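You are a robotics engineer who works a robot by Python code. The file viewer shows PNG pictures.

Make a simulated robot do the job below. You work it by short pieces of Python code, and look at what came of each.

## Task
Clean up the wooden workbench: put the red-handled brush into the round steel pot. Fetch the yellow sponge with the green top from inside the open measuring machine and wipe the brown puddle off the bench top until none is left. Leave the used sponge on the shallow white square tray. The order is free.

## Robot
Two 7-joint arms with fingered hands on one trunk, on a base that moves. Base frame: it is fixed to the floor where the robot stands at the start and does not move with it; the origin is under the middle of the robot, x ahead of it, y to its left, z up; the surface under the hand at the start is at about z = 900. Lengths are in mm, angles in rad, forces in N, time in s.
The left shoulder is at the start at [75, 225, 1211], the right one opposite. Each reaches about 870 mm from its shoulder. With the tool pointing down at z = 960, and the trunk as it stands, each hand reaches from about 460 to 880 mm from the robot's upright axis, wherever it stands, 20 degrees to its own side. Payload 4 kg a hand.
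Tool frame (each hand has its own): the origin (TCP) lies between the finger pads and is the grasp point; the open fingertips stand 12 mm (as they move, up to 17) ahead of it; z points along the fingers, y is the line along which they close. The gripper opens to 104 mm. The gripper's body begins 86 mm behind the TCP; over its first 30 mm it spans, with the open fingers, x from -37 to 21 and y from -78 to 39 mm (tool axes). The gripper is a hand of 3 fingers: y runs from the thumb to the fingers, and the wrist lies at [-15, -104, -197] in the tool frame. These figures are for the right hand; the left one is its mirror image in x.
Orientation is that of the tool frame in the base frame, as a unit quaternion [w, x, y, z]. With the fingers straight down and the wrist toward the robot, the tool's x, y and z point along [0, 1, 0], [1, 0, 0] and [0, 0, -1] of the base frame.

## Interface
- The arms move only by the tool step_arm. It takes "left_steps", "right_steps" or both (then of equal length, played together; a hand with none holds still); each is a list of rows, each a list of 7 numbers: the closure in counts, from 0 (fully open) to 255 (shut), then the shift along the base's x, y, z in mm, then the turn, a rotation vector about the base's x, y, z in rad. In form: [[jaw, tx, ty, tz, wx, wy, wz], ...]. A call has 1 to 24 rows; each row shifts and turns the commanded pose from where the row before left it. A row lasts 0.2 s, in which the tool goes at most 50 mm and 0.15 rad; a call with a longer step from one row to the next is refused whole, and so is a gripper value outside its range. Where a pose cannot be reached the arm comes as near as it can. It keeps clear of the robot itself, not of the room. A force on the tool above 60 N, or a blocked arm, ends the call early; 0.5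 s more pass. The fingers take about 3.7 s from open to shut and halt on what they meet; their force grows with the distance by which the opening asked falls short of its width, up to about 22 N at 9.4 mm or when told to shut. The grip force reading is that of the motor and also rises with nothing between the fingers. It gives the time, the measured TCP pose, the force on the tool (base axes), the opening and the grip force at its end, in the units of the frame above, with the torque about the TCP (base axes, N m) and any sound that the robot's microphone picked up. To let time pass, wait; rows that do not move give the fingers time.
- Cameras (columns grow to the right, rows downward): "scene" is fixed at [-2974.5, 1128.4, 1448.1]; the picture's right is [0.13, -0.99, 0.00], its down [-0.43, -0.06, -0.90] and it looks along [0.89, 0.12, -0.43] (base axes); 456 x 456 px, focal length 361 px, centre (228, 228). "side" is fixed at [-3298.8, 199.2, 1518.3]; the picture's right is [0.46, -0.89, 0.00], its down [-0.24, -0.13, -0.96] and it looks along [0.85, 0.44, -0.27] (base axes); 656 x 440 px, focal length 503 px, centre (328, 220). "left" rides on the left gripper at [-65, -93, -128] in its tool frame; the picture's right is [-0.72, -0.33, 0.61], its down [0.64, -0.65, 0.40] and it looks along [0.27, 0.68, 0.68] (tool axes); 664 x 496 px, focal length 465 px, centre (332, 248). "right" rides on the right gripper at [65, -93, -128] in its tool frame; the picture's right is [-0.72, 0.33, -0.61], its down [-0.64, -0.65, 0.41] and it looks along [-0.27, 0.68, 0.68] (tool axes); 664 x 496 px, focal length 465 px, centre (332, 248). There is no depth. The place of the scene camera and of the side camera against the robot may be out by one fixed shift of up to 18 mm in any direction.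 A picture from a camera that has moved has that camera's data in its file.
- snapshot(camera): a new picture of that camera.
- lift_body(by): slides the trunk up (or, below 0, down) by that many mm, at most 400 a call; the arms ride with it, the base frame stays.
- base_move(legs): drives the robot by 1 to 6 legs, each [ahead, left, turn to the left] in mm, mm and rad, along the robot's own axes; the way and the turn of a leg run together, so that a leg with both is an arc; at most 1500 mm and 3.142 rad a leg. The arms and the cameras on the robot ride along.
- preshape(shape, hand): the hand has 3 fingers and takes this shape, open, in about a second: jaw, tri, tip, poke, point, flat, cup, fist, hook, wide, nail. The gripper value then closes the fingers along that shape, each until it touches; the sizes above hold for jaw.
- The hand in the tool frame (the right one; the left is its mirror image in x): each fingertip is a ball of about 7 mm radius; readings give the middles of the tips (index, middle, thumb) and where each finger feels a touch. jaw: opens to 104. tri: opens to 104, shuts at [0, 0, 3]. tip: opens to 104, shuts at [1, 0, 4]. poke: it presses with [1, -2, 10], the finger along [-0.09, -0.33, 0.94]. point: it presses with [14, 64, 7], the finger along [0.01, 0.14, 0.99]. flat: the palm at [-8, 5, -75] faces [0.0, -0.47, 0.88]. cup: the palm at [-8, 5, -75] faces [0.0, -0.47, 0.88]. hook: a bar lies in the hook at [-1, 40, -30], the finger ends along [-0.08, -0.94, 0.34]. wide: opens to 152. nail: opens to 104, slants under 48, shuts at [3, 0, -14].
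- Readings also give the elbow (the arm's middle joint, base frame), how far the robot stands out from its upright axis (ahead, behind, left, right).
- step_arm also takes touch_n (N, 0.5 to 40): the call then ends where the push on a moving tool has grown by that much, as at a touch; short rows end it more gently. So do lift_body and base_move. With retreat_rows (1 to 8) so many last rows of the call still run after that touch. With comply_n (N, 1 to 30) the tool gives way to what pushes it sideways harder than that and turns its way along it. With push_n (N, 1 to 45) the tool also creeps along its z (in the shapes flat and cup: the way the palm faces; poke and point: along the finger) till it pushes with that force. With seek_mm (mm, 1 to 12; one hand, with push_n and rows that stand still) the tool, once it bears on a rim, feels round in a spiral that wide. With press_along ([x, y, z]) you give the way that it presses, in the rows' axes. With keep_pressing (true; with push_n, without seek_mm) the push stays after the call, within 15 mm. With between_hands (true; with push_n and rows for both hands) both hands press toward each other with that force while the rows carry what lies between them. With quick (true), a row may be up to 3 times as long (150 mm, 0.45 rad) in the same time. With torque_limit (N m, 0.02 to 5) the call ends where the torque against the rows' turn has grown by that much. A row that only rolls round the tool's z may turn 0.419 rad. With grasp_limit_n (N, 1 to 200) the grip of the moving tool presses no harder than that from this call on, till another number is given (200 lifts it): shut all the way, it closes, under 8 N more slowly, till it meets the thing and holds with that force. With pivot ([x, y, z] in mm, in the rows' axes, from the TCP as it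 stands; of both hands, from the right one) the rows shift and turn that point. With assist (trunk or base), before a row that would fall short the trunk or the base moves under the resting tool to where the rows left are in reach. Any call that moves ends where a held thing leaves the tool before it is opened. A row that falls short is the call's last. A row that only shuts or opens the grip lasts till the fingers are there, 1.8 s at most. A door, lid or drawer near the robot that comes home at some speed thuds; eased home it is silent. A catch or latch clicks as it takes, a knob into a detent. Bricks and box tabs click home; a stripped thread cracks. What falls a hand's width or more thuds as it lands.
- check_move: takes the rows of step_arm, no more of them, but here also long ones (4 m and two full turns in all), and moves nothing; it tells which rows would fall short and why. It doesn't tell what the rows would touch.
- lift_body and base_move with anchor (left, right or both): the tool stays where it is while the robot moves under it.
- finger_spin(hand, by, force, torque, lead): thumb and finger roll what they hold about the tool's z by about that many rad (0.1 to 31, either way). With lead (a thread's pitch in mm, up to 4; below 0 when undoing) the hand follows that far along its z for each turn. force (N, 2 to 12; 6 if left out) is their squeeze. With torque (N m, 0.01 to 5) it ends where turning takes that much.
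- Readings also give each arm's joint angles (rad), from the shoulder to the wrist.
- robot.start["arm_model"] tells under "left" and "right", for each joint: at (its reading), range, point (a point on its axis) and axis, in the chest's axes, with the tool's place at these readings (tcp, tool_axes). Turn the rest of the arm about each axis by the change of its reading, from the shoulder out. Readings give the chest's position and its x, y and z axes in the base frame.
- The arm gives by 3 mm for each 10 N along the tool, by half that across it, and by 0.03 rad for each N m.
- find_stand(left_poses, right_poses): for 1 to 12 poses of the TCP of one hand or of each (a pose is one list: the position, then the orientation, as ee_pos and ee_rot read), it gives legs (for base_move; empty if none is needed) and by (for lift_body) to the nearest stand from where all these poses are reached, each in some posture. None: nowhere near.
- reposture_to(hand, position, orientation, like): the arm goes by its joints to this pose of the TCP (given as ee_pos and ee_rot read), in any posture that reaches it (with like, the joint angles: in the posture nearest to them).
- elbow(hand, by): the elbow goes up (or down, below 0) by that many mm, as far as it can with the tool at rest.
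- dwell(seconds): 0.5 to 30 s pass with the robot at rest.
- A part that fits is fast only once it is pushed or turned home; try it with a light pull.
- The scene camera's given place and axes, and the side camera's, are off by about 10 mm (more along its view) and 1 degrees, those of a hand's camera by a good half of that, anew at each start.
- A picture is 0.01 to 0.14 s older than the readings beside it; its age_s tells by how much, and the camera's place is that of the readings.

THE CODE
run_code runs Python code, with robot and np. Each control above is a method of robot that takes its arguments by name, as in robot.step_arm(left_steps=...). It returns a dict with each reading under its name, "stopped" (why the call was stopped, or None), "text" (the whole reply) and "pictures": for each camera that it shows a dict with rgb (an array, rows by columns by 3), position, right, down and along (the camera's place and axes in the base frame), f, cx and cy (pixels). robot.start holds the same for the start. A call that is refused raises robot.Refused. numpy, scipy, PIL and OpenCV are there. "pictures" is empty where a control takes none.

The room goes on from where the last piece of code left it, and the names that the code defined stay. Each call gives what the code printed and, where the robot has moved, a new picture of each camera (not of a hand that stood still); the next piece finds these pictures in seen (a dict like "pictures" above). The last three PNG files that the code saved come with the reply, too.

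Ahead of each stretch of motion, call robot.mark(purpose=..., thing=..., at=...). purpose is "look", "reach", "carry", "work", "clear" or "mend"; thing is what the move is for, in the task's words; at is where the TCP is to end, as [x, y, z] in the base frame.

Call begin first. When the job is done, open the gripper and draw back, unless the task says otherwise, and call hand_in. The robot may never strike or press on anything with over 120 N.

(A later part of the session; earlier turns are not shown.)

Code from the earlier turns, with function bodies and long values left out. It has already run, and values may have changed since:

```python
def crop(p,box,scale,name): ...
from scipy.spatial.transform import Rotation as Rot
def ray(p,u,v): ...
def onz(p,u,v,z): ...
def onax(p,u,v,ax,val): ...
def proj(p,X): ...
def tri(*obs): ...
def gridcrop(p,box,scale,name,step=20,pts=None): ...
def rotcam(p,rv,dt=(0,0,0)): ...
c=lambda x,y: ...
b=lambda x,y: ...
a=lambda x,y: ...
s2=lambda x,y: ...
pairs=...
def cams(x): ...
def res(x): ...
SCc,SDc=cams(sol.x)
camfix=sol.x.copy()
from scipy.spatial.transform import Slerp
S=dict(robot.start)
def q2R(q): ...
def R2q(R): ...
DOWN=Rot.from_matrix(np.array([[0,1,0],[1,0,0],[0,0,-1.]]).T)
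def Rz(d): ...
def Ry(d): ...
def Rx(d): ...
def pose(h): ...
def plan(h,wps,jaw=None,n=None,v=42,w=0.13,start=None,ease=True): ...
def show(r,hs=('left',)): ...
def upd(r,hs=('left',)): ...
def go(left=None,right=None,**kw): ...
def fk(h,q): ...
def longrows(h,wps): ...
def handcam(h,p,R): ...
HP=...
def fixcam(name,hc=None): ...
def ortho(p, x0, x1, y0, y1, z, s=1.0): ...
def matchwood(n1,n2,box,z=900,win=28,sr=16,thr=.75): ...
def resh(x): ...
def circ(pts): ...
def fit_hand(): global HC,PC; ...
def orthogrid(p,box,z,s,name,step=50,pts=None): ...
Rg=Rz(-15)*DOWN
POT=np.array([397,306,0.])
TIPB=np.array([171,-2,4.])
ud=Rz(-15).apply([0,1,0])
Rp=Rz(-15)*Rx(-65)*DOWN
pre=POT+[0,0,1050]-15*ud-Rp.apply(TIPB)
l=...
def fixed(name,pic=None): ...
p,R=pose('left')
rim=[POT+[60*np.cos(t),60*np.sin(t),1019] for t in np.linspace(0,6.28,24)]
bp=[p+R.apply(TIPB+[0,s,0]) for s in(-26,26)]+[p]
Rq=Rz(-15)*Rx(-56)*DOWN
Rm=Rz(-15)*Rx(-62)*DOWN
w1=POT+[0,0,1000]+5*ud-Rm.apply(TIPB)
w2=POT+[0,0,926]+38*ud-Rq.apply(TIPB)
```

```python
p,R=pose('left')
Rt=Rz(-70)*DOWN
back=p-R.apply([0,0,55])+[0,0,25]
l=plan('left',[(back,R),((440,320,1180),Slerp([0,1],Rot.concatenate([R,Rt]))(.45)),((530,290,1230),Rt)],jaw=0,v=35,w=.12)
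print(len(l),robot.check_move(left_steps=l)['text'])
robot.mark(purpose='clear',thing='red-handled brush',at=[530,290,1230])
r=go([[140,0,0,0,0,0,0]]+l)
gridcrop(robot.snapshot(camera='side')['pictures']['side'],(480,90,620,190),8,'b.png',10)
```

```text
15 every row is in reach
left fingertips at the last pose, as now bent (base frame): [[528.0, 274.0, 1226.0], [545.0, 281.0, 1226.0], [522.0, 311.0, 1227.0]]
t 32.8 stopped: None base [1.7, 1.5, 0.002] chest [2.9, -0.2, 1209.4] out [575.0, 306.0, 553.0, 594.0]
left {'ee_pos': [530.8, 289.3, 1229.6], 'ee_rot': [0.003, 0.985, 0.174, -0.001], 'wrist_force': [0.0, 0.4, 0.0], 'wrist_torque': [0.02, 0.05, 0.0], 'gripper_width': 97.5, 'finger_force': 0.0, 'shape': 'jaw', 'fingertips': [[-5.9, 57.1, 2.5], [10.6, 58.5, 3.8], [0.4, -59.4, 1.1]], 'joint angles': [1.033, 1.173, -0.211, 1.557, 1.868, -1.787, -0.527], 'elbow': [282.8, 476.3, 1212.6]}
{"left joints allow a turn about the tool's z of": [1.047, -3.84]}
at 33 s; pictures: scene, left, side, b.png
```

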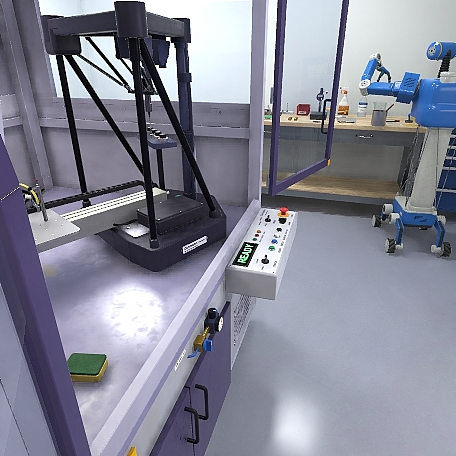

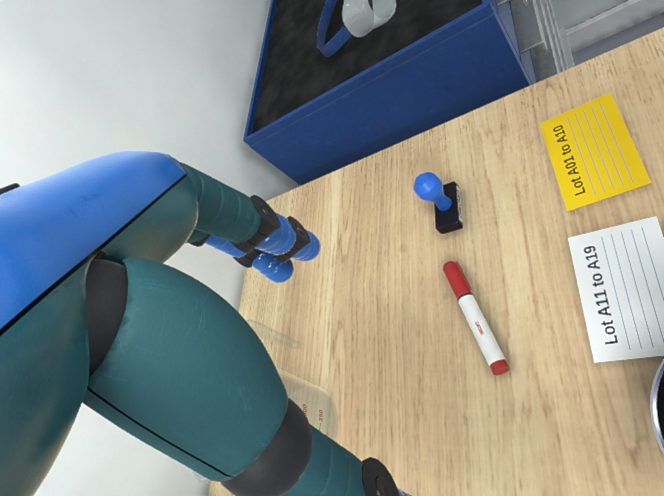

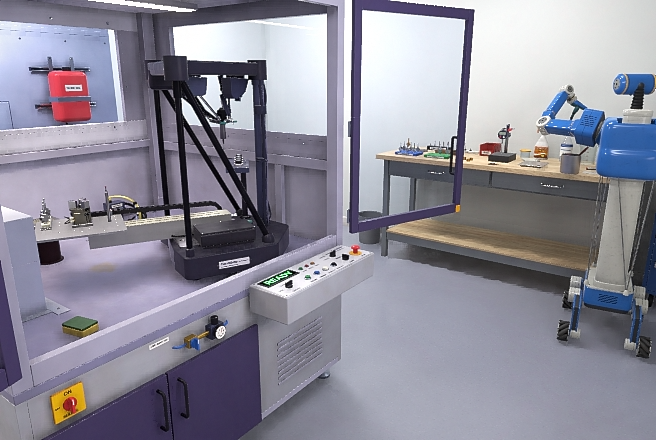

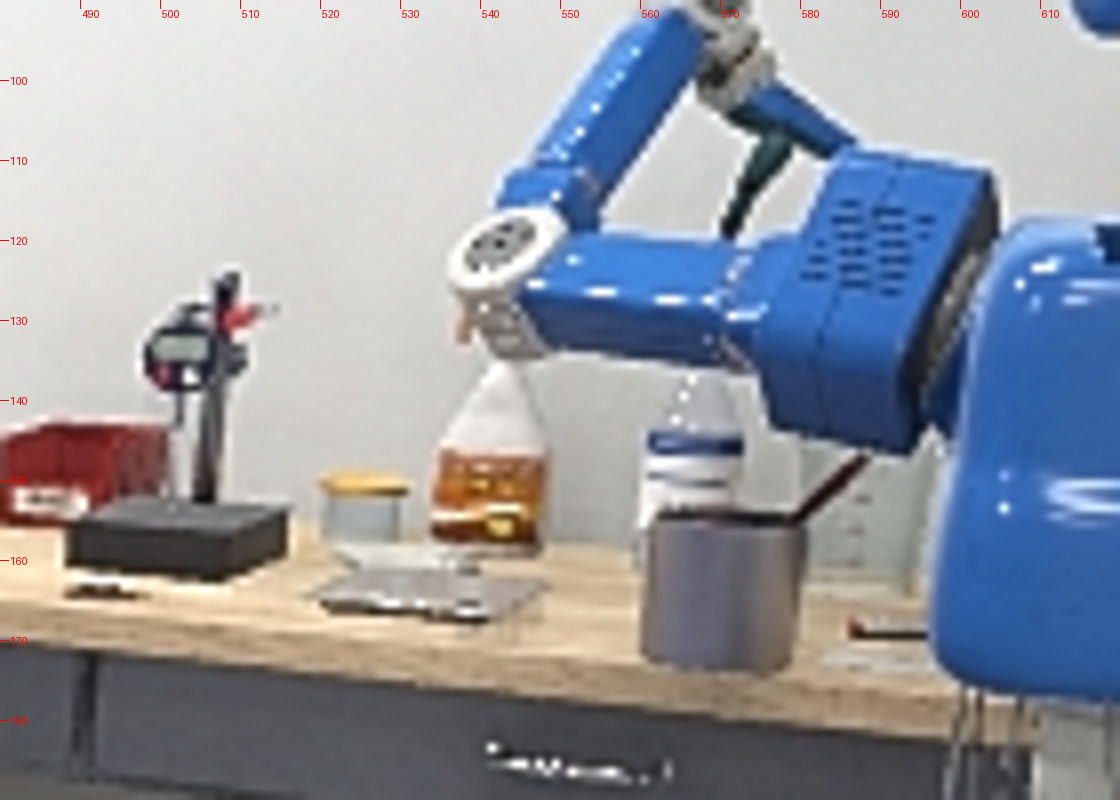

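```python
HP['L6']=('left',seen['left'],*pose('left'))
th=np.radians(-9.);e1=np.array([np.cos(th),np.sin(th),0]);nn=np.array([-np.sin(th),np.cos(th),0])
sd=lambda X:np.array([X@e1,X@nn,X[2]])
def ond(p,u,v,dv):
    o,d=ray(p,u,v);return o+d*(dv-o@nn)/(d@nn)
for k,(pa,pb) in pairs.items(): print(k,sd(tri((SCc,*pa),(SDc,*pb))[0]))
for nm,uv in [('sill L top',b(108,648)),('post inner',b(60,400)),('post inner hi',b(5,140)),('corner L',b(50,770)),('sill R',b(1176,195)),('ldoor hinge',b(75,695)),('top R',(340,0))]:
    print(nm,sd(ond(SDc,*uv,1012)))
print('box',sd(onz(SDc,*b(163,457),716)),sd(onz(SDc,*b(75,480),716)),sd(onz(SDc,*b(205,472),716)))
bx=onz(SDc,*b(163,457),716);print('box top',sd(ond(SDc,*b(114,130),bx@nn)))
print('floor seen',onz(SDc,656,440,0),onz(SDc,656,360,0),onz(SCc,456,456,0),onz(SCc,456,300,0))
print('puddle?',onz(SDc,488,164,900),onz(SDc,497,164.3,900),onz(SCc,313,121.5,900),onz(SCc,320.5,121.7,900),tri((SDc,492.7,164),(SCc,316.7,121.6)))
print('granite',onz(SDc,488.5,161,900),onz(SDc,508,162.5,900),onz(SDc,516,159.5,900))
c6=fixcam('L6');print('cab',onz(c6,245,137,900),onz(c6,494,0,900))
```

```text
panel_fl_bot [-2002.3   818.    621.3]
panel_fl_top [-2001.5   817.8   728. ]
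panel_bl_top [-1997.3  1012.2   725.2]
panel_fr_top [-1389.8   820.8   728.8]
estop [-1447.4   884.2   760.5]
green [-1811.9   873.3   735.9]
gauge [-2199.3   968.2   625.7]
regtop [-2196.2   999.8   676.6]
cabdoor_tr [-1980.7  1001.2   551.4]
door_bl [-1344.7   967.2   786.7]
door_yellow [-670.8  715.4  809.5]
pin_top [-2214.9  1595.5  1087.3]
pin_bot [-2215.3  1596.7   939.9]
plate_corner [-2236.1  1442.5   937.2]
sp_near [-2598.1  1150.1   751.2]
sp_right [-2532.3  1173.6   745.7]
sp_far [-2555.7  1260.4   747.8]
strut [-2085.1  1259.6   820.2]
drawerh [361.9 462.7 794.1]
pot_top [ 339.5  365.5 1015.4]
sill L top [-2808.   1012.    780.1]
post inner [-2809.4  1012.    984.5]
post inner hi [-2813.6  1012.   1181.4]
corner L [-2860.9  1012.    703.6]
sill R [-1423.3  1012.    784.8]
ldoor hinge [-2835.5  1012.    754. ]
top R [-1400.   1012.   1827.8]
box [-2570.   1454.5   716. ] [-2646.3  1472.1   716. ] [-2561.2  1386.3   716. ]
box top [-2564.4  1454.5  1059.6]
floor seen [-1009.9  -212.7     0. ] [-257.8 -271.9    0. ] [-1946.    367.6     0. ] [-856.   -58.4    0. ]
puddle? [484.2 849.7 900. ] [500.7 789.  900. ] [525.  852.7 900. ] [520.6 785.5 900. ] (array([509. , 820.7, 900.4]), [1.8, 1.8])
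granite [626.  872.5 900. ] [621.  730.5 900. ] [796.6 698.1 900. ]
cab [ 978.6 -422.6  900. ] [ 436.8 -328.2  900. ]
at 33 s; pictures: none, as the robot has not moved
```

```python
def R2(t): return np.array([[np.cos(t),-np.sin(t)],[np.sin(t),np.cos(t)]])
def Vm(t): return np.eye(2) if abs(t)<1e-6 else np.array([[np.sin(t),-(1-np.cos(t))],[1-np.cos(t),np.sin(t)]])/t
def legs_to(wps,cur=None):
    cur=np.array(cur if cur is not None else S['robot x, y, heading'],float);L=[]
    for w in wps:
        w=np.array([w[0],w[1],np.radians(w[2])]);dt=w[2]-cur[2]
        v=np.linalg.solve(Vm(dt),R2(-cur[2])@(w[:2]-cur[:2]));L.append([float(v[0]),float(v[1]),float(dt)]);cur=w
    return L
W=lambda s,d:(s*e1+d*nn)[:2]
def segd(p,a_,b_):
    a_,b_=np.array(a_,float),np.array(b_,float);t=np.clip((p-a_)@(b_-a_)/((b_-a_)@(b_-a_)),0,1);return np.linalg.norm(p-a_-t*(b_-a_))
walls={'rdoor':((-1177,1166),(-550,811)),'ldoor':(W(-2815,967),W(-3500,715)),'lpost':(W(-2810,1012),W(-2810,1070))}
def simdrive(L,body,arc=True,cur=None):
    cur=np.array(cur if cur is not None else S['robot x, y, heading'],float);best={k:1e9 for k in walls};tr=[]
    for a_,l_,t_ in L:
        for f in np.linspace(0,1,21):
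            pos=cur[:2]+R2(cur[2])@((Vm(t_*f) if arc else np.eye(2))@np.array([a_,l_])*f);hd=cur[2]+t_*f
            for bp_ in body:
                q=pos+R2(hd)@np.array(bp_[:2])
                for k,(A_,B_) in walls.items(): best[k]=min(best[k],round(segd(q,A_,B_)-bp_[2]))
        cur=np.r_[pos,hd]
    return best,cur
body=[(530,290,70),(495,385,80),(283,476,80),(420,-300,80),(59,-512,80)]
L=legs_to([(-750,-40,25),(-1550,170,81),(*W(-2220,330),81)])
print(np.round(L,2),simdrive(L,body),simdrive(L,body,False))
```

```text
[[-748.6  123.9    0.4]
 [-326.6  796.6    1. ]
 [ 404.6  662.5    0. ]] ({'rdoor': 123, 'ldoor': 174, 'lpost': 197}, array([-2141. ,   673.2,     1.4])) ({'rdoor': -80, 'ldoor': 208, 'lpost': 142}, array([-1970.9,  1211.1,     1.4]))
at 33 s; pictures: none, as the robot has not moved
```

```python
SP=np.array([-2356,1594,748.])
robot.mark(purpose='reach',thing='yellow sponge with the green top',at=[-2356,1594,738])
r=upd(robot.base_move(legs=L[:1]))
cur=S['robot x, y, heading']
if r['stopped'] is None and np.hypot(cur[0]+750,cur[1]+40)<60:
    L=legs_to([(-1550,170,81),(*W(-2220,330),81)]);print(simdrive(L,body))
    r=upd(robot.base_move(legs=L),('left','right'))
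```

```text
t 37.7 stopped: None base [-752.4, -40.9, 0.436] chest [-747.8, -43.0, 1209.8] out [575.0, 314.0, 553.0, 594.0]
left {'ee_pos': [-390.3, 442.1, 1230.3], 'ee_rot': [0.003, 0.924, 0.382, 0.0], 'wrist_force': [0.1, 0.1, 0.2], 'wrist_torque': [0.01, 0.0, -0.06], 'gripper_width': 97.5, 'finger_force': 0.0, 'shape': 'jaw', 'fingertips': [[-5.9, 57.1, 2.5], [10.6, 58.5, 3.8], [0.4, -59.4, 1.1]], 'joint angles': [1.033, 1.173, -0.211, 1.557, 1.869, -1.787, -0.527], 'elbow': [-693.1, 507.6, 1213.5]}
({'rdoor': 125, 'ldoor': 174, 'lpost': 197}, array([-2141. ,   673.2,     1.4]))
t 46.7 stopped: None base [-2128.3, 639.1, 1.422] chest [-2130.2, 645.1, 1209.8] out [575.0, 334.0, 553.0, 594.0]
left {'ee_pos': [-2335.9, 1210.0, 1230.2], 'ee_rot': [0.002, 0.634, 0.773, 0.001], 'wrist_force': [0.7, 1.1, 0.6], 'wrist_torque': [0.02, 0.0, 0.01], 'gripper_width': 97.5, 'finger_force': 0.0, 'shape': 'jaw', 'fingertips': [[-5.9, 57.1, 2.5], [10.6, 58.5, 3.8], [0.4, -59.4, 1.1]], 'joint angles': [1.033, 1.173, -0.211, 1.557, 1.869, -1.787, -0.527], 'elbow': [-2560.3, 995.3, 1212.6]}
right {'ee_pos': [-1773.2, 1013.6, 1233.3], 'ee_rot': [0.003, -0.058, 0.998, 0.002], 'wrist_force': [-0.1, -0.6, 0.2], 'wrist_torque': [0.04, -0.01, 0.01], 'gripper_width': 103.9, 'finger_force': 0.1, 'shape': 'jaw', 'fingertips': [[5.9, 57.8, 3.1], [-11.2, 59.4, 4.7], [0.0, -59.1, 2.0]], 'joint angles': [1.211, 2.058, -0.679, 2.25, -1.176, 1.159, -2.71], 'elbow': [-1611.3, 627.9, 1352.0]}
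{'cut short': 'leg 1'}
at 47 s; pictures: scene, right, left, side
```

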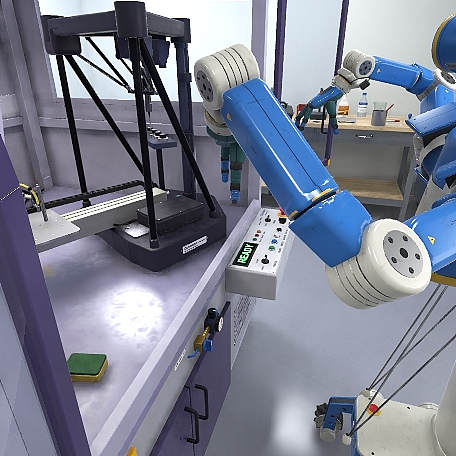

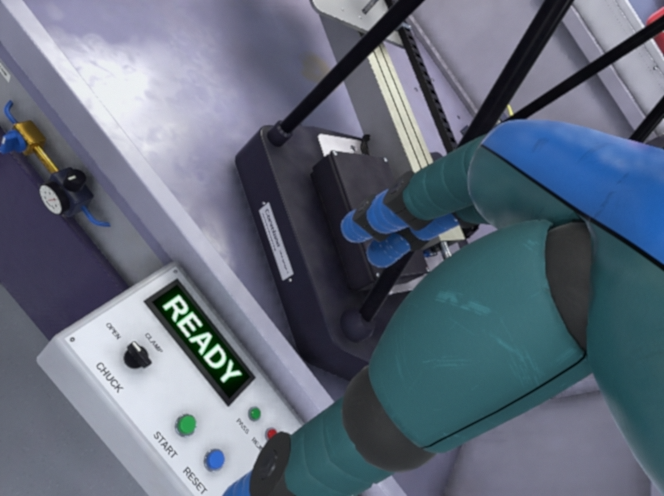

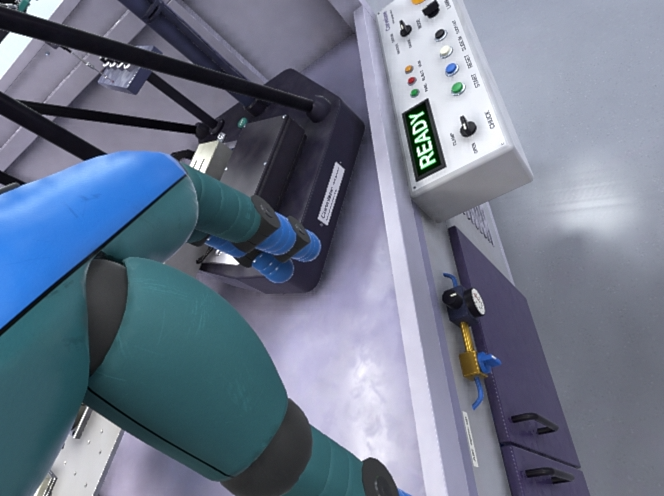

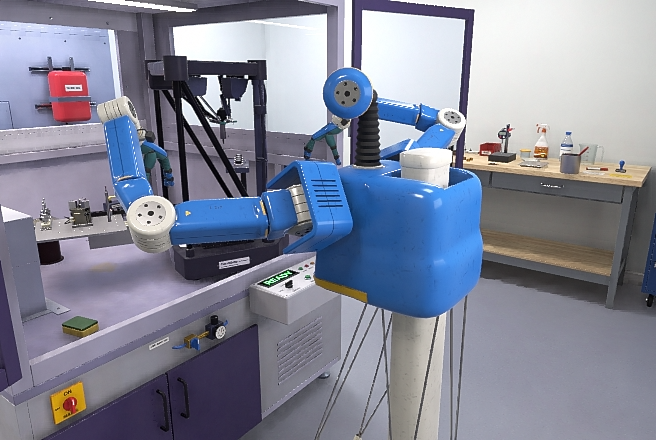

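```python
print([x for x in r['text'].split('\n') if not x.startswith(('left_','right_'))])
HP['L7']=('left',seen['left'],*pose('left'));HP['R7']=('right',seen['right'],*pose('right'))
l7,r7=fixcam('L7'),fixcam('R7')
print('green',sd(tri((l7,458,88),(r7,186,425))[0]),tri((l7,458,88),(r7,186,425))[1])
print('panel fl top',sd(tri((l7,515,147),(r7,54,338))[0]),'bl top',sd(tri((l7,410,191),(r7,177,262))[0]))
print('regtop',sd(tri((l7,451,298),(r7,70,178))[0]))
print('robot',sd(np.r_[S['robot x, y, heading'][:2],0]))
p,R=pose('left');pr,Rr_=pose('right')
pts=[p+R.apply(t) for t in S['left_fingertips']]+[pr+Rr_.apply(t) for t in S['right_fingertips']]+[S['left_elbow']]
gridcrop(fixed('scene'),(180,40,456,320),4,'a.png',20,pts)
gridcrop(fixed('side'),(80,80,380,280),4,'b.png',20,pts)
```

```text
['time_s: 46.7', 'trunk travel left (down, up): [-626.0, 314.0]', 'robot x, y, heading: [-2128.3, 639.1, 1.422]', 'stands out: [575.0, 334.0, 553.0, 594.0]', 'chest position: [-2130.2, 645.1, 1209.8]', 'chest axes: [[0.1481, 0.989, -0.0017], [-0.989, 0.1481, -0.0001], [0.0002, 0.0017, 1.0]]', 'cut short: leg 1']
green [-1823.8   862.5   741.6] [0.8, 0.8]
panel fl top [-2011.2   808.3   730.2] bl top [-2008.3   997.1   744.6]
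regtop [-2207.6   985.2   678. ]
robot [-2202.1   298.3     0. ]
at 47 s; pictures: a.png, b.png
```

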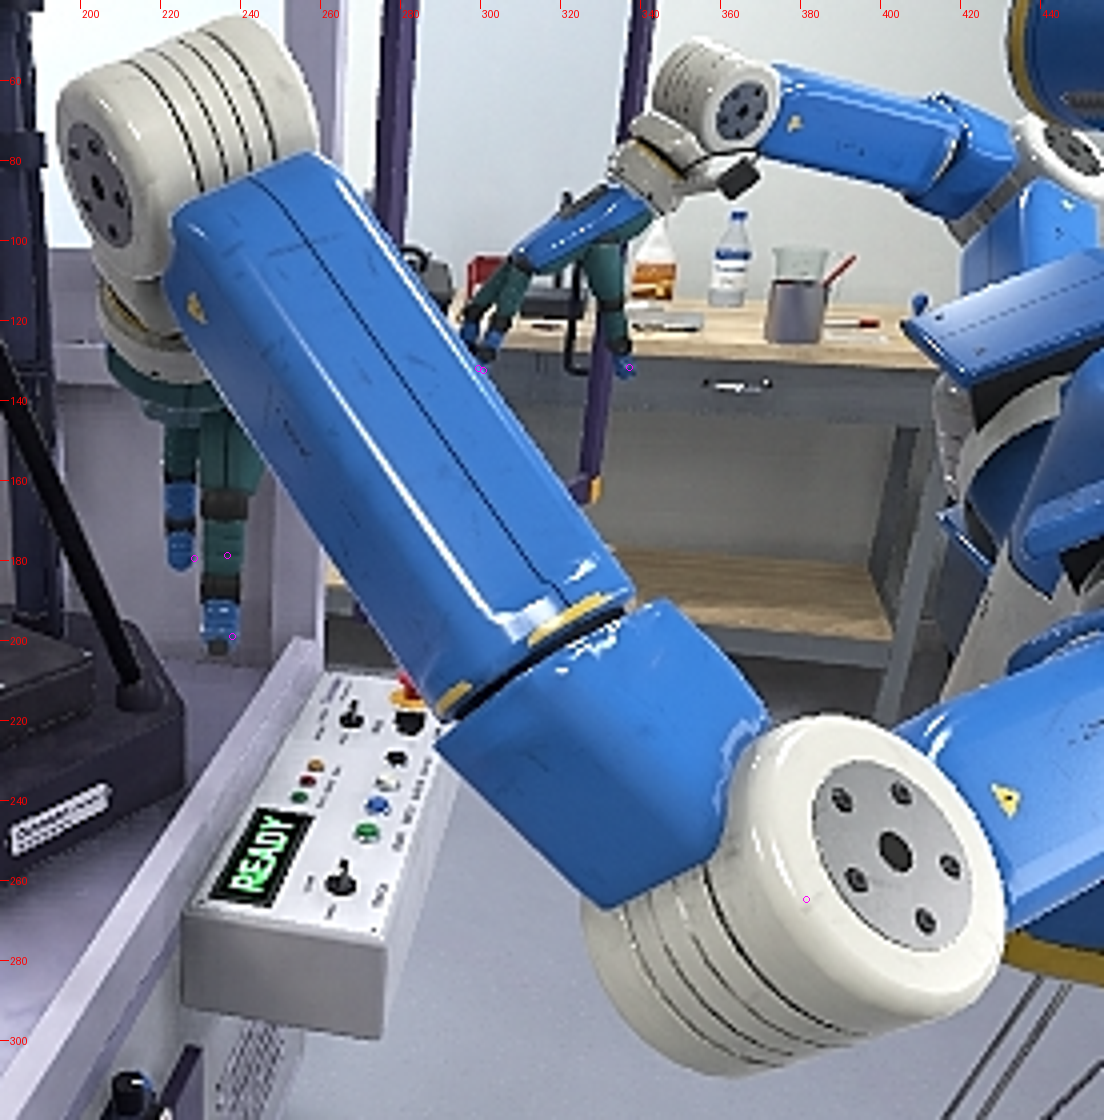

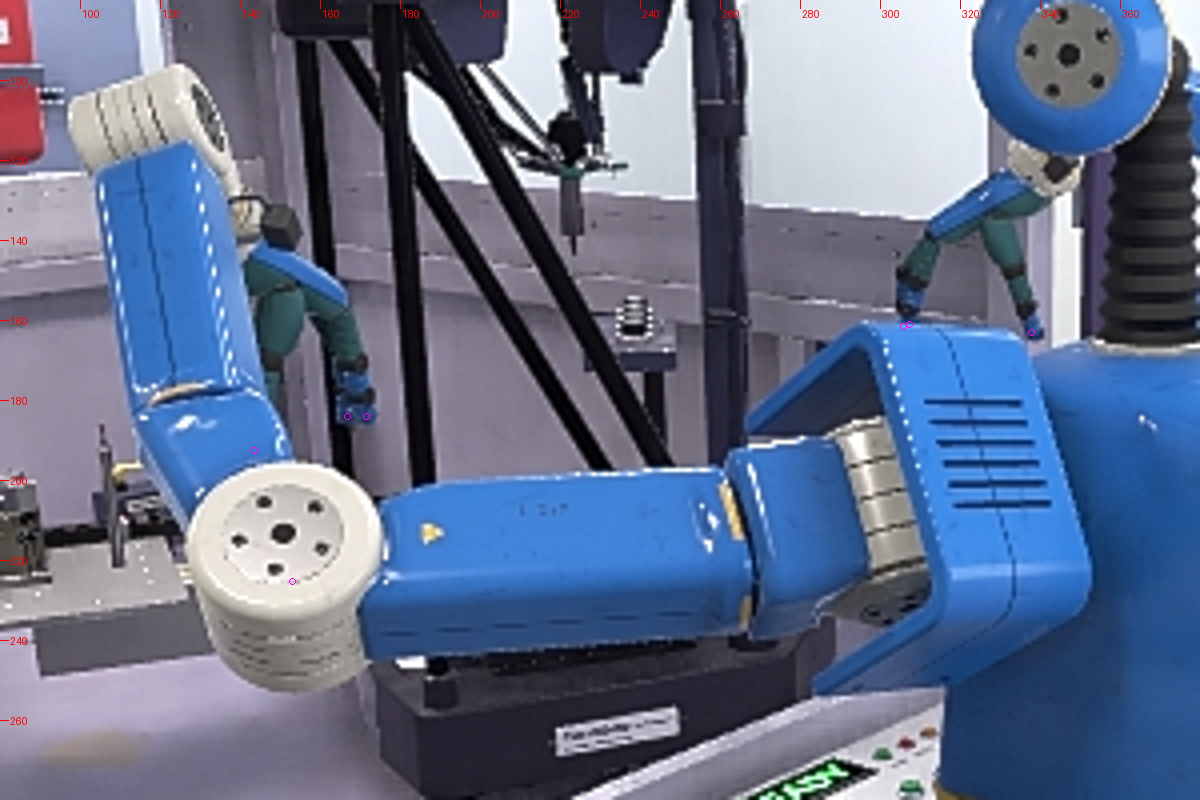

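```python
L=legs_to([(*W(-2228,590),81)]);print(L,simdrive(L,body))
r=upd(robot.base_move(legs=L))
Rs=Rz(8)*DOWN
print(robot.check_move(left_steps=longrows('left',[((-2365,1590,900),Rs),((-2365,1590,738),Rs)]))['text'])
```

```text
[[291.813560547818, 24.7173371777126, -0.008283305884593029]] ({'rdoor': 409, 'ldoor': 65, 'lpost': 95}, array([-2108.3,   931.3,     1.4]))
t 51.5 stopped: None base [-2109.3, 940.8, 1.411] chest [-2108.0, 939.0, 1211.0] out [575.0, 345.0, 553.0, 594.0]
left {'ee_pos': [-2308.2, 1506.6, 1229.6], 'ee_rot': [0.001, 0.638, 0.77, 0.001], 'wrist_force': [0.2, 0.7, -0.5], 'wrist_torque': [-0.01, -0.02, 0.03], 'gripper_width': 97.5, 'finger_force': 0.0, 'shape': 'jaw', 'fingertips': [[-5.9, 57.1, 2.5], [10.6, 58.5, 3.8], [0.4, -59.4, 1.1]], 'joint angles': [1.033, 1.173, -0.211, 1.557, 1.869, -1.787, -0.527], 'elbow': [-2533.2, 1292.7, 1213.8]}
every row is in reach
left fingertips at the last pose, as now bent (base frame): [[-2309.0, 1593.0, 736.0], [-2309.0, 1610.0, 735.0], [-2425.0, 1582.0, 737.0]]
at 52 s; pictures: scene, right, left, side
```

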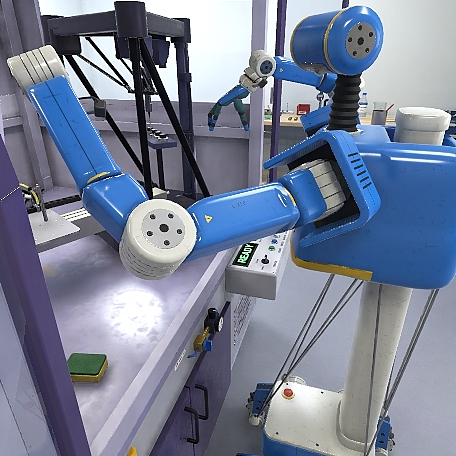

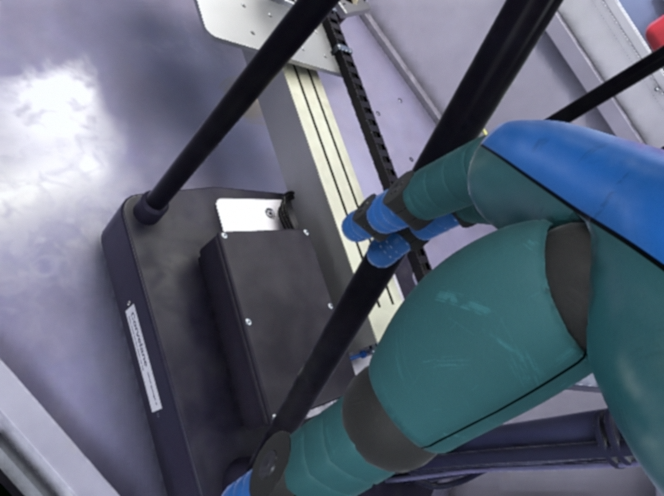

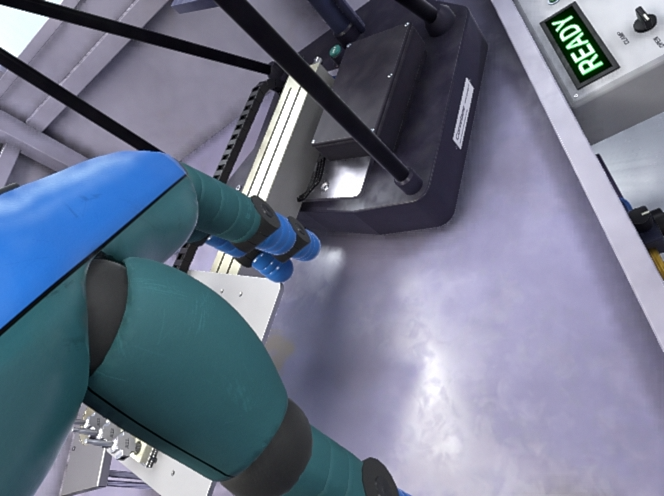

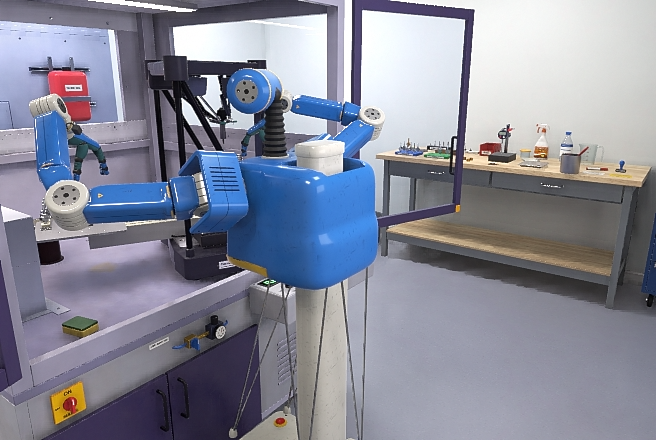

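```python
HP['L8']=('left',seen['left'],*pose('left'));HP['R8']=('right',seen['right'],*pose('right'))
l=plan('left',[((-2340,1570,1040),Rs),((-2363,1588,835),Rs)],jaw=0)
r=go(l)
```

```text
t 56.9 stopped: None base [-2109.3, 940.7, 1.411] chest [-2106.7, 941.4, 1210.9] out [645.0, 345.0, 525.0, 594.0]
left {'ee_pos': [-2364.1, 1590.4, 838.5], 'ee_rot': [0.004, 0.657, 0.754, 0.002], 'wrist_force': [0.0, -0.4, 0.2], 'wrist_torque': [0.03, -0.01, -0.01], 'gripper_width': 97.5, 'finger_force': 0.1, 'shape': 'jaw', 'fingertips': [[-5.9, 57.1, 2.5], [10.6, 58.5, 3.8], [0.4, -59.4, 1.1]], 'joint angles': [0.614, 0.846, -0.368, 1.044, 1.581, -1.379, -1.344], 'elbow': [-2494.5, 1269.3, 1061.5]}
{"left joints allow a turn about the tool's z of": [0.698, -2.967]}
at 57 s; pictures: scene, left, side
```

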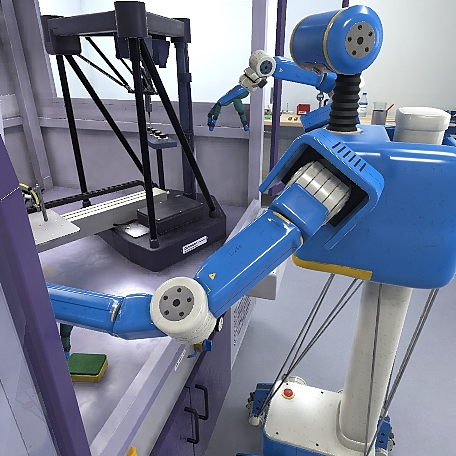

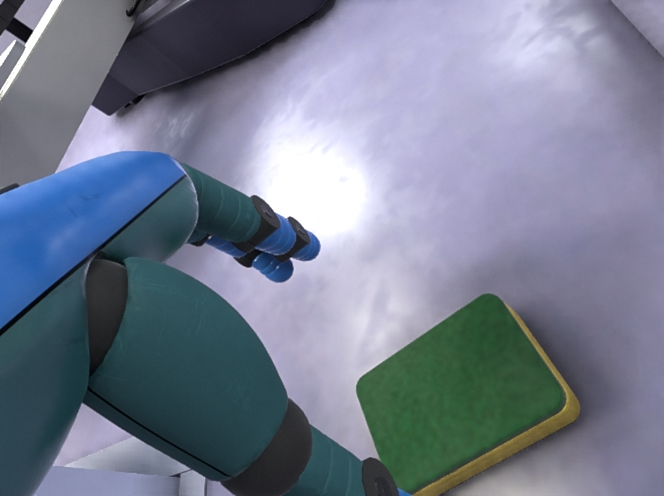

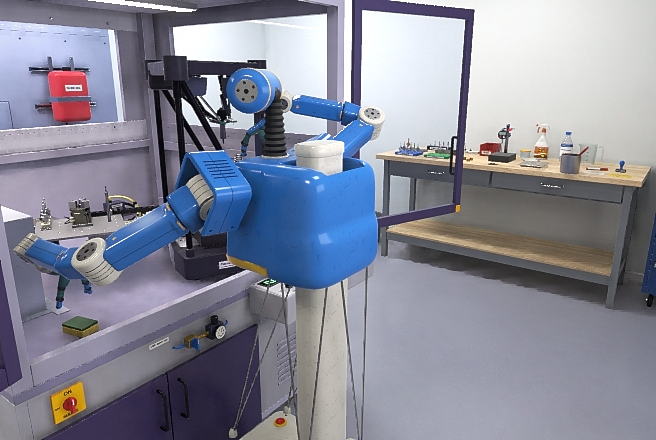

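```python
HP['L9']=('left',seen['left'],*pose('left'));l9=fixcam('L9')
p,R=pose('left');pts=[p+R.apply(t) for t in S['left_fingertips']]
gridcrop(fixed('side'),(30,260,130,350),10,'a.png',10,pts)
gridcrop(l9,(330,270,600,496),4,'b.png',20)
for nm,uv in [('sp_near',(571,404)),('sp_right',(492,288)),('sp_far',(353,383))]:
    print(nm,tri((l9,*uv),(SDc,*pairs[nm][1])),tri((l9,*uv),(SDc,*pairs[nm][1]),(SCc,*pairs[nm][0])),onz(l9,*uv,752))
orthogrid(l9,(-2460,-2280,1500,1700),752,5,'c.png',20,pts+[p])
```

```text
sp_near (array([-2391.9,  1534.6,   755.2]), [0.3, 0.3]) (array([-2391.6,  1536. ,   756.4]), [1.7, 1.7, 3.0]) [-2390.8  1534.9   752. ]
sp_right (array([-2328. ,  1539.7,   754.6]), [0.8, 0.8]) (array([-2327.7,  1543.1,   755.3]), [3.7, 2.5, 5.6]) [-2325.6  1539.9   752. ]
sp_far (array([-2334.3,  1633.6,   753.6]), [0.1, 0.1]) (array([-2332.5,  1637.5,   752.1]), [2.6, 0.7, 3.2]) [-2333.4  1634.5   752. ]
at 57 s; pictures: a.png, b.png, c.png
```

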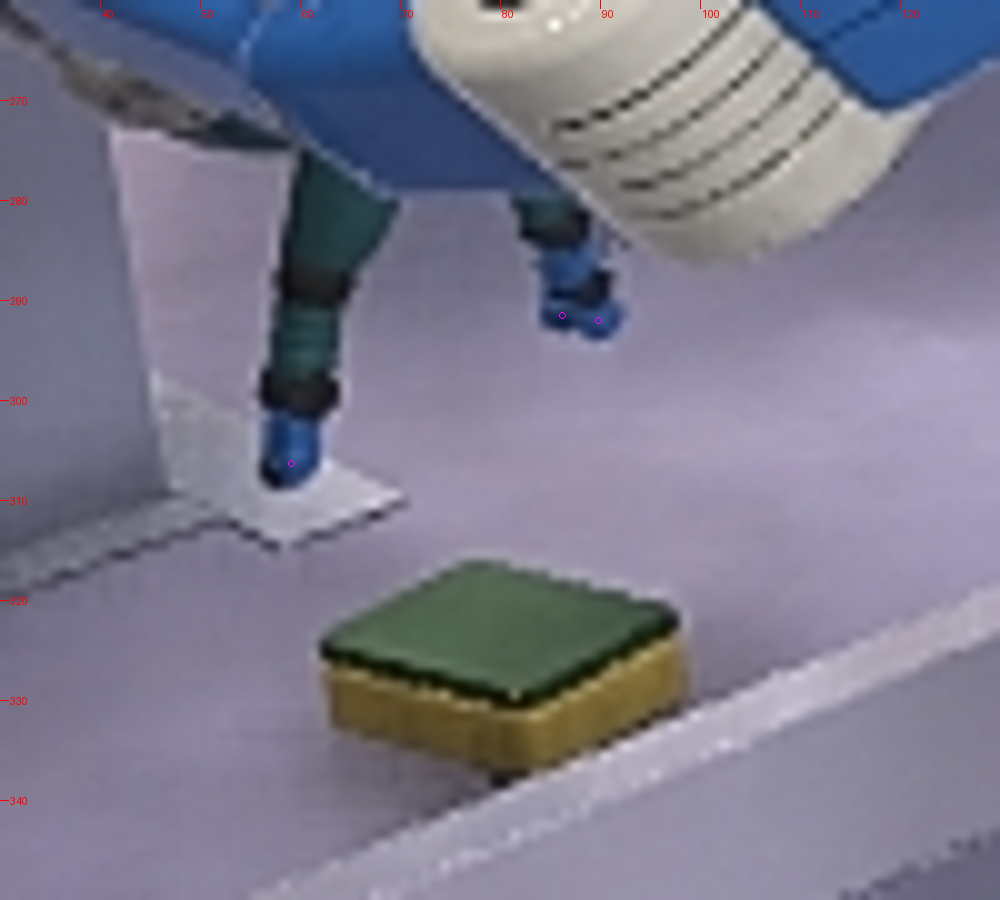

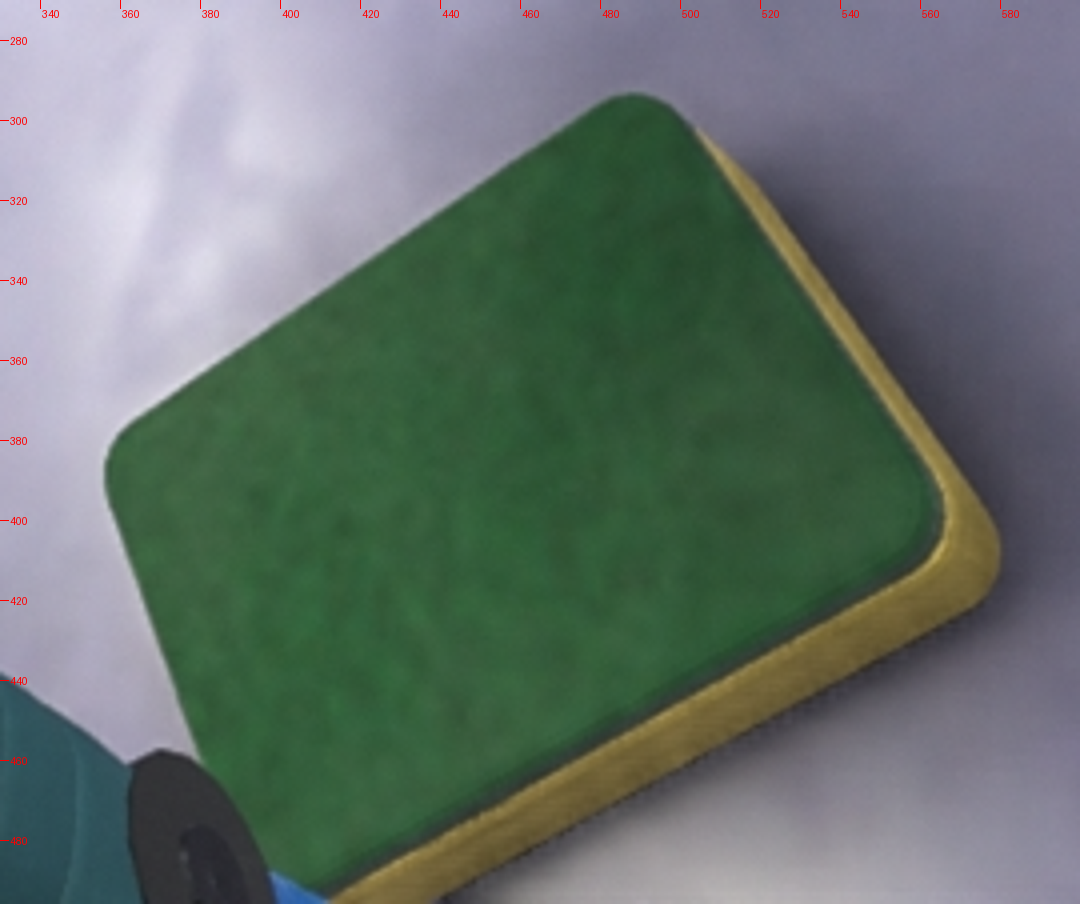

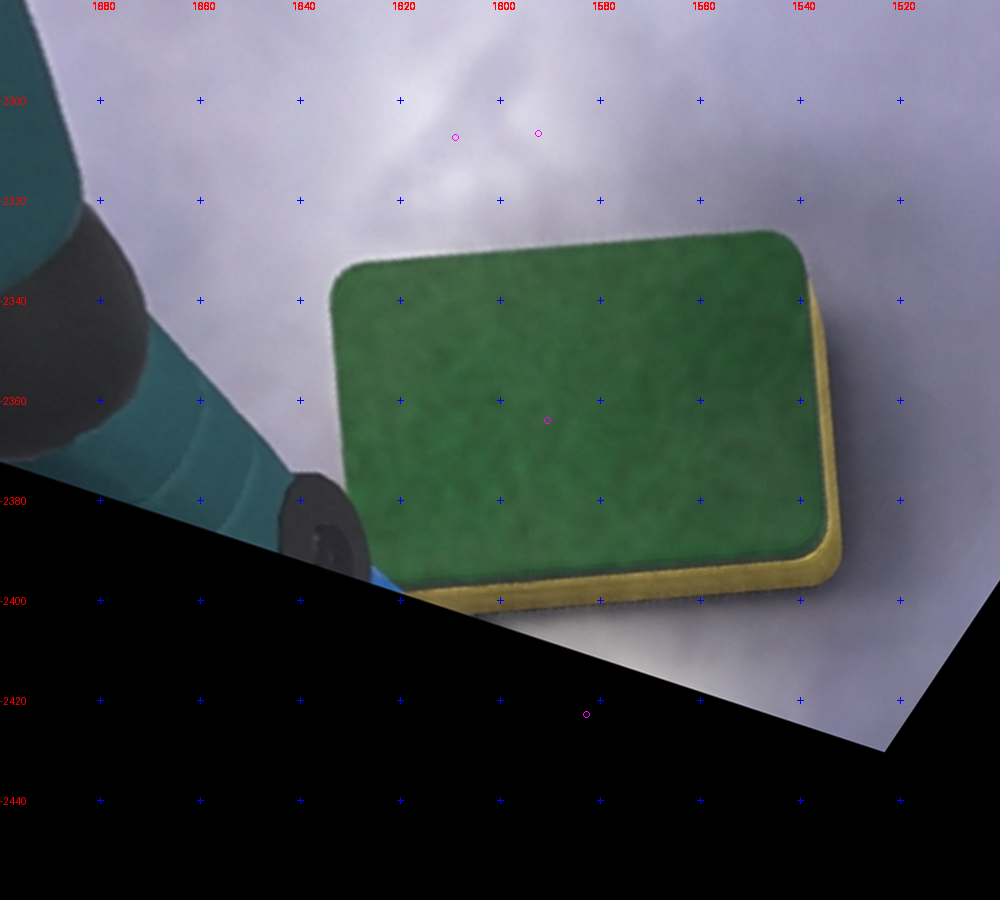

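```python
Rs=Rz(4.5)*DOWN
robot.mark(purpose='reach',thing='yellow sponge with the green top',at=[-2362,1583,744])
l=plan('left',[((-2362,1583,785),Rs),((-2362,1583,744),Rs)],v=25)
r=go(l)
HP['L10']=('left',robot.snapshot(camera='left')['pictures']['left'],*pose('left'))
p,R=pose('left');pts=[p+R.apply(t) for t in S['left_fingertips']]
gridcrop(fixed('side',robot.snapshot(camera='side')['pictures']['side']),(30,270,130,360),10,'a.png',10,pts)
orthogrid(fixcam('L10'),(-2460,-2280,1500,1700),754,5,'c.png',20,pts+[p])
```

```text
t 58.8 stopped: None base [-2109.3, 940.7, 1.411] chest [-2106.6, 941.5, 1210.9] out [638.0, 345.0, 515.0, 594.0]
left {'ee_pos': [-2360.9, 1581.2, 739.9], 'ee_rot': [-0.001, 0.678, 0.735, 0.0], 'wrist_force': [-0.7, -0.5, 0.5], 'wrist_torque': [-0.03, 0.01, -0.01], 'gripper_width': 97.5, 'finger_force': 0.0, 'shape': 'jaw', 'fingertips': [[-5.9, 57.1, 2.5], [10.6, 58.5, 3.8], [0.4, -59.4, 1.1]], 'joint angles': [0.628, 0.698, -0.403, 0.757, 1.543, -1.302, -1.614], 'elbow': [-2458.7, 1276.7, 1033.3]}
{"left joints allow a turn about the tool's z of": [0.175, -3.665]}
at 59 s; pictures: scene, left, side, a.png, c.png
```

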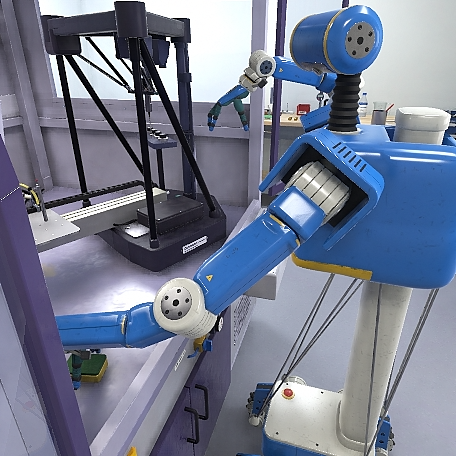

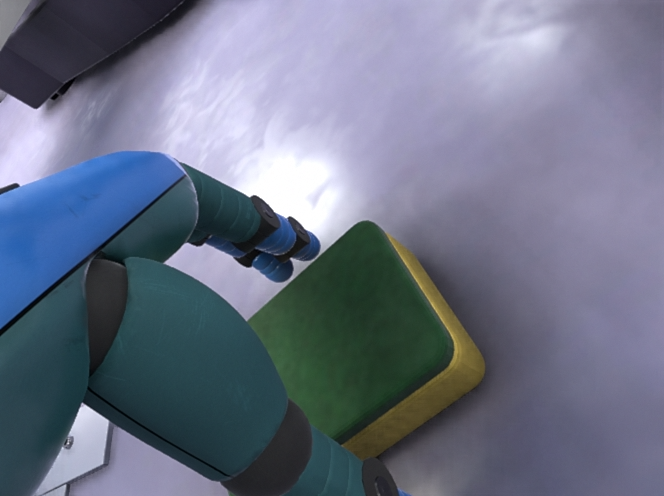

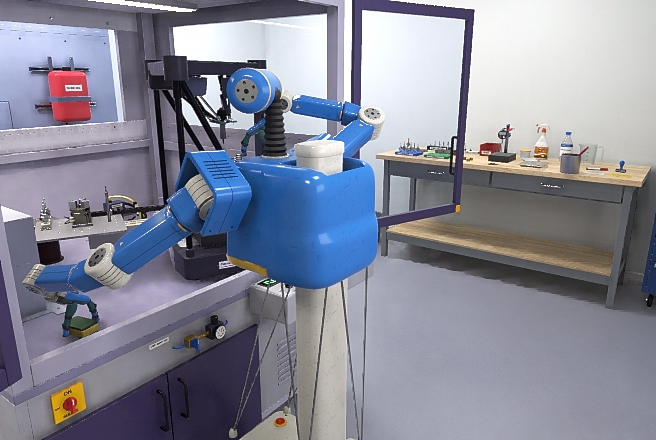

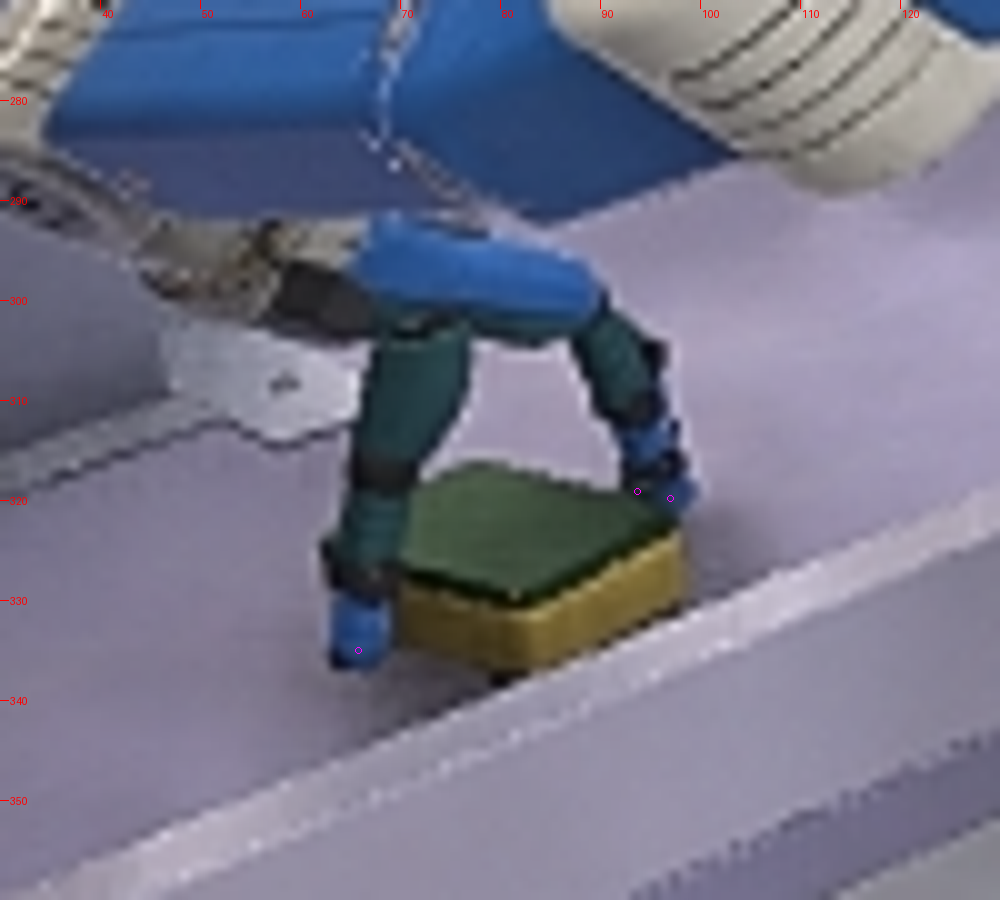

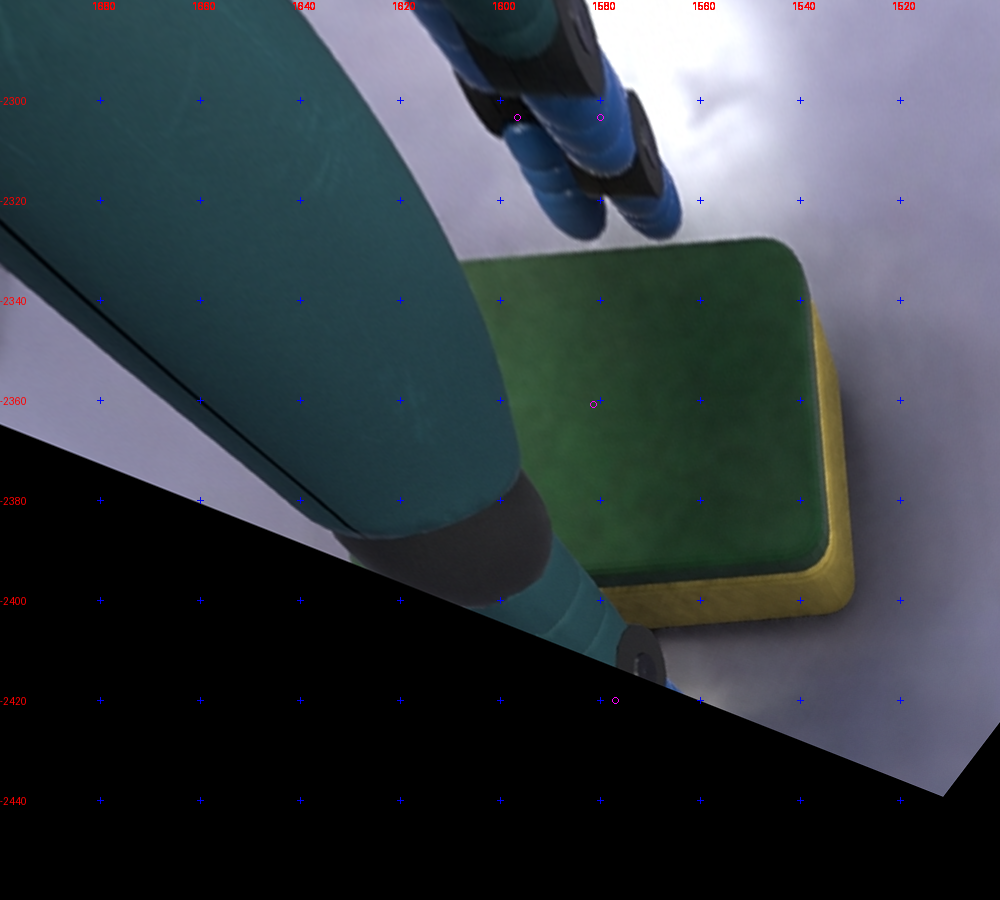

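```python
r=go([[255,-1,1,2.5,0,0,0]]+[[255,0,0,0,0,0,0]]*9)
gridcrop(fixed('side',robot.snapshot(camera='side')['pictures']['side']),(30,270,130,360),10,'a.png',10)
```

```text
t 63.6 stopped: None base [-2109.3, 940.7, 1.411] chest [-2106.5, 941.4, 1210.9] out [640.0, 345.0, 517.0, 594.0]
left {'ee_pos': [-2362.0, 1582.3, 743.5], 'ee_rot': [-0.001, 0.678, 0.735, 0.0], 'wrist_force': [-0.3, -0.3, 0.5], 'mean force': [0.11, -0.12, 0.21], 'wrist_torque': [-0.01, 0.0, -0.02], 'gripper_width': 68.9, 'finger_force': 0.0, 'shape': 'jaw', 'fingertips': [[-5.4, 56.0, 4.3], [10.4, 31.0, 3.9], [0.0, -41.3, 2.5]], 'joint angles': [0.634, 0.703, -0.403, 0.756, 1.543, -1.309, -1.613], 'elbow': [-2457.4, 1279.4, 1036.2]}
{"left joints allow a turn about the tool's z of": [0.175, -3.665]}
at 64 s; pictures: scene, left, side, a.png
```

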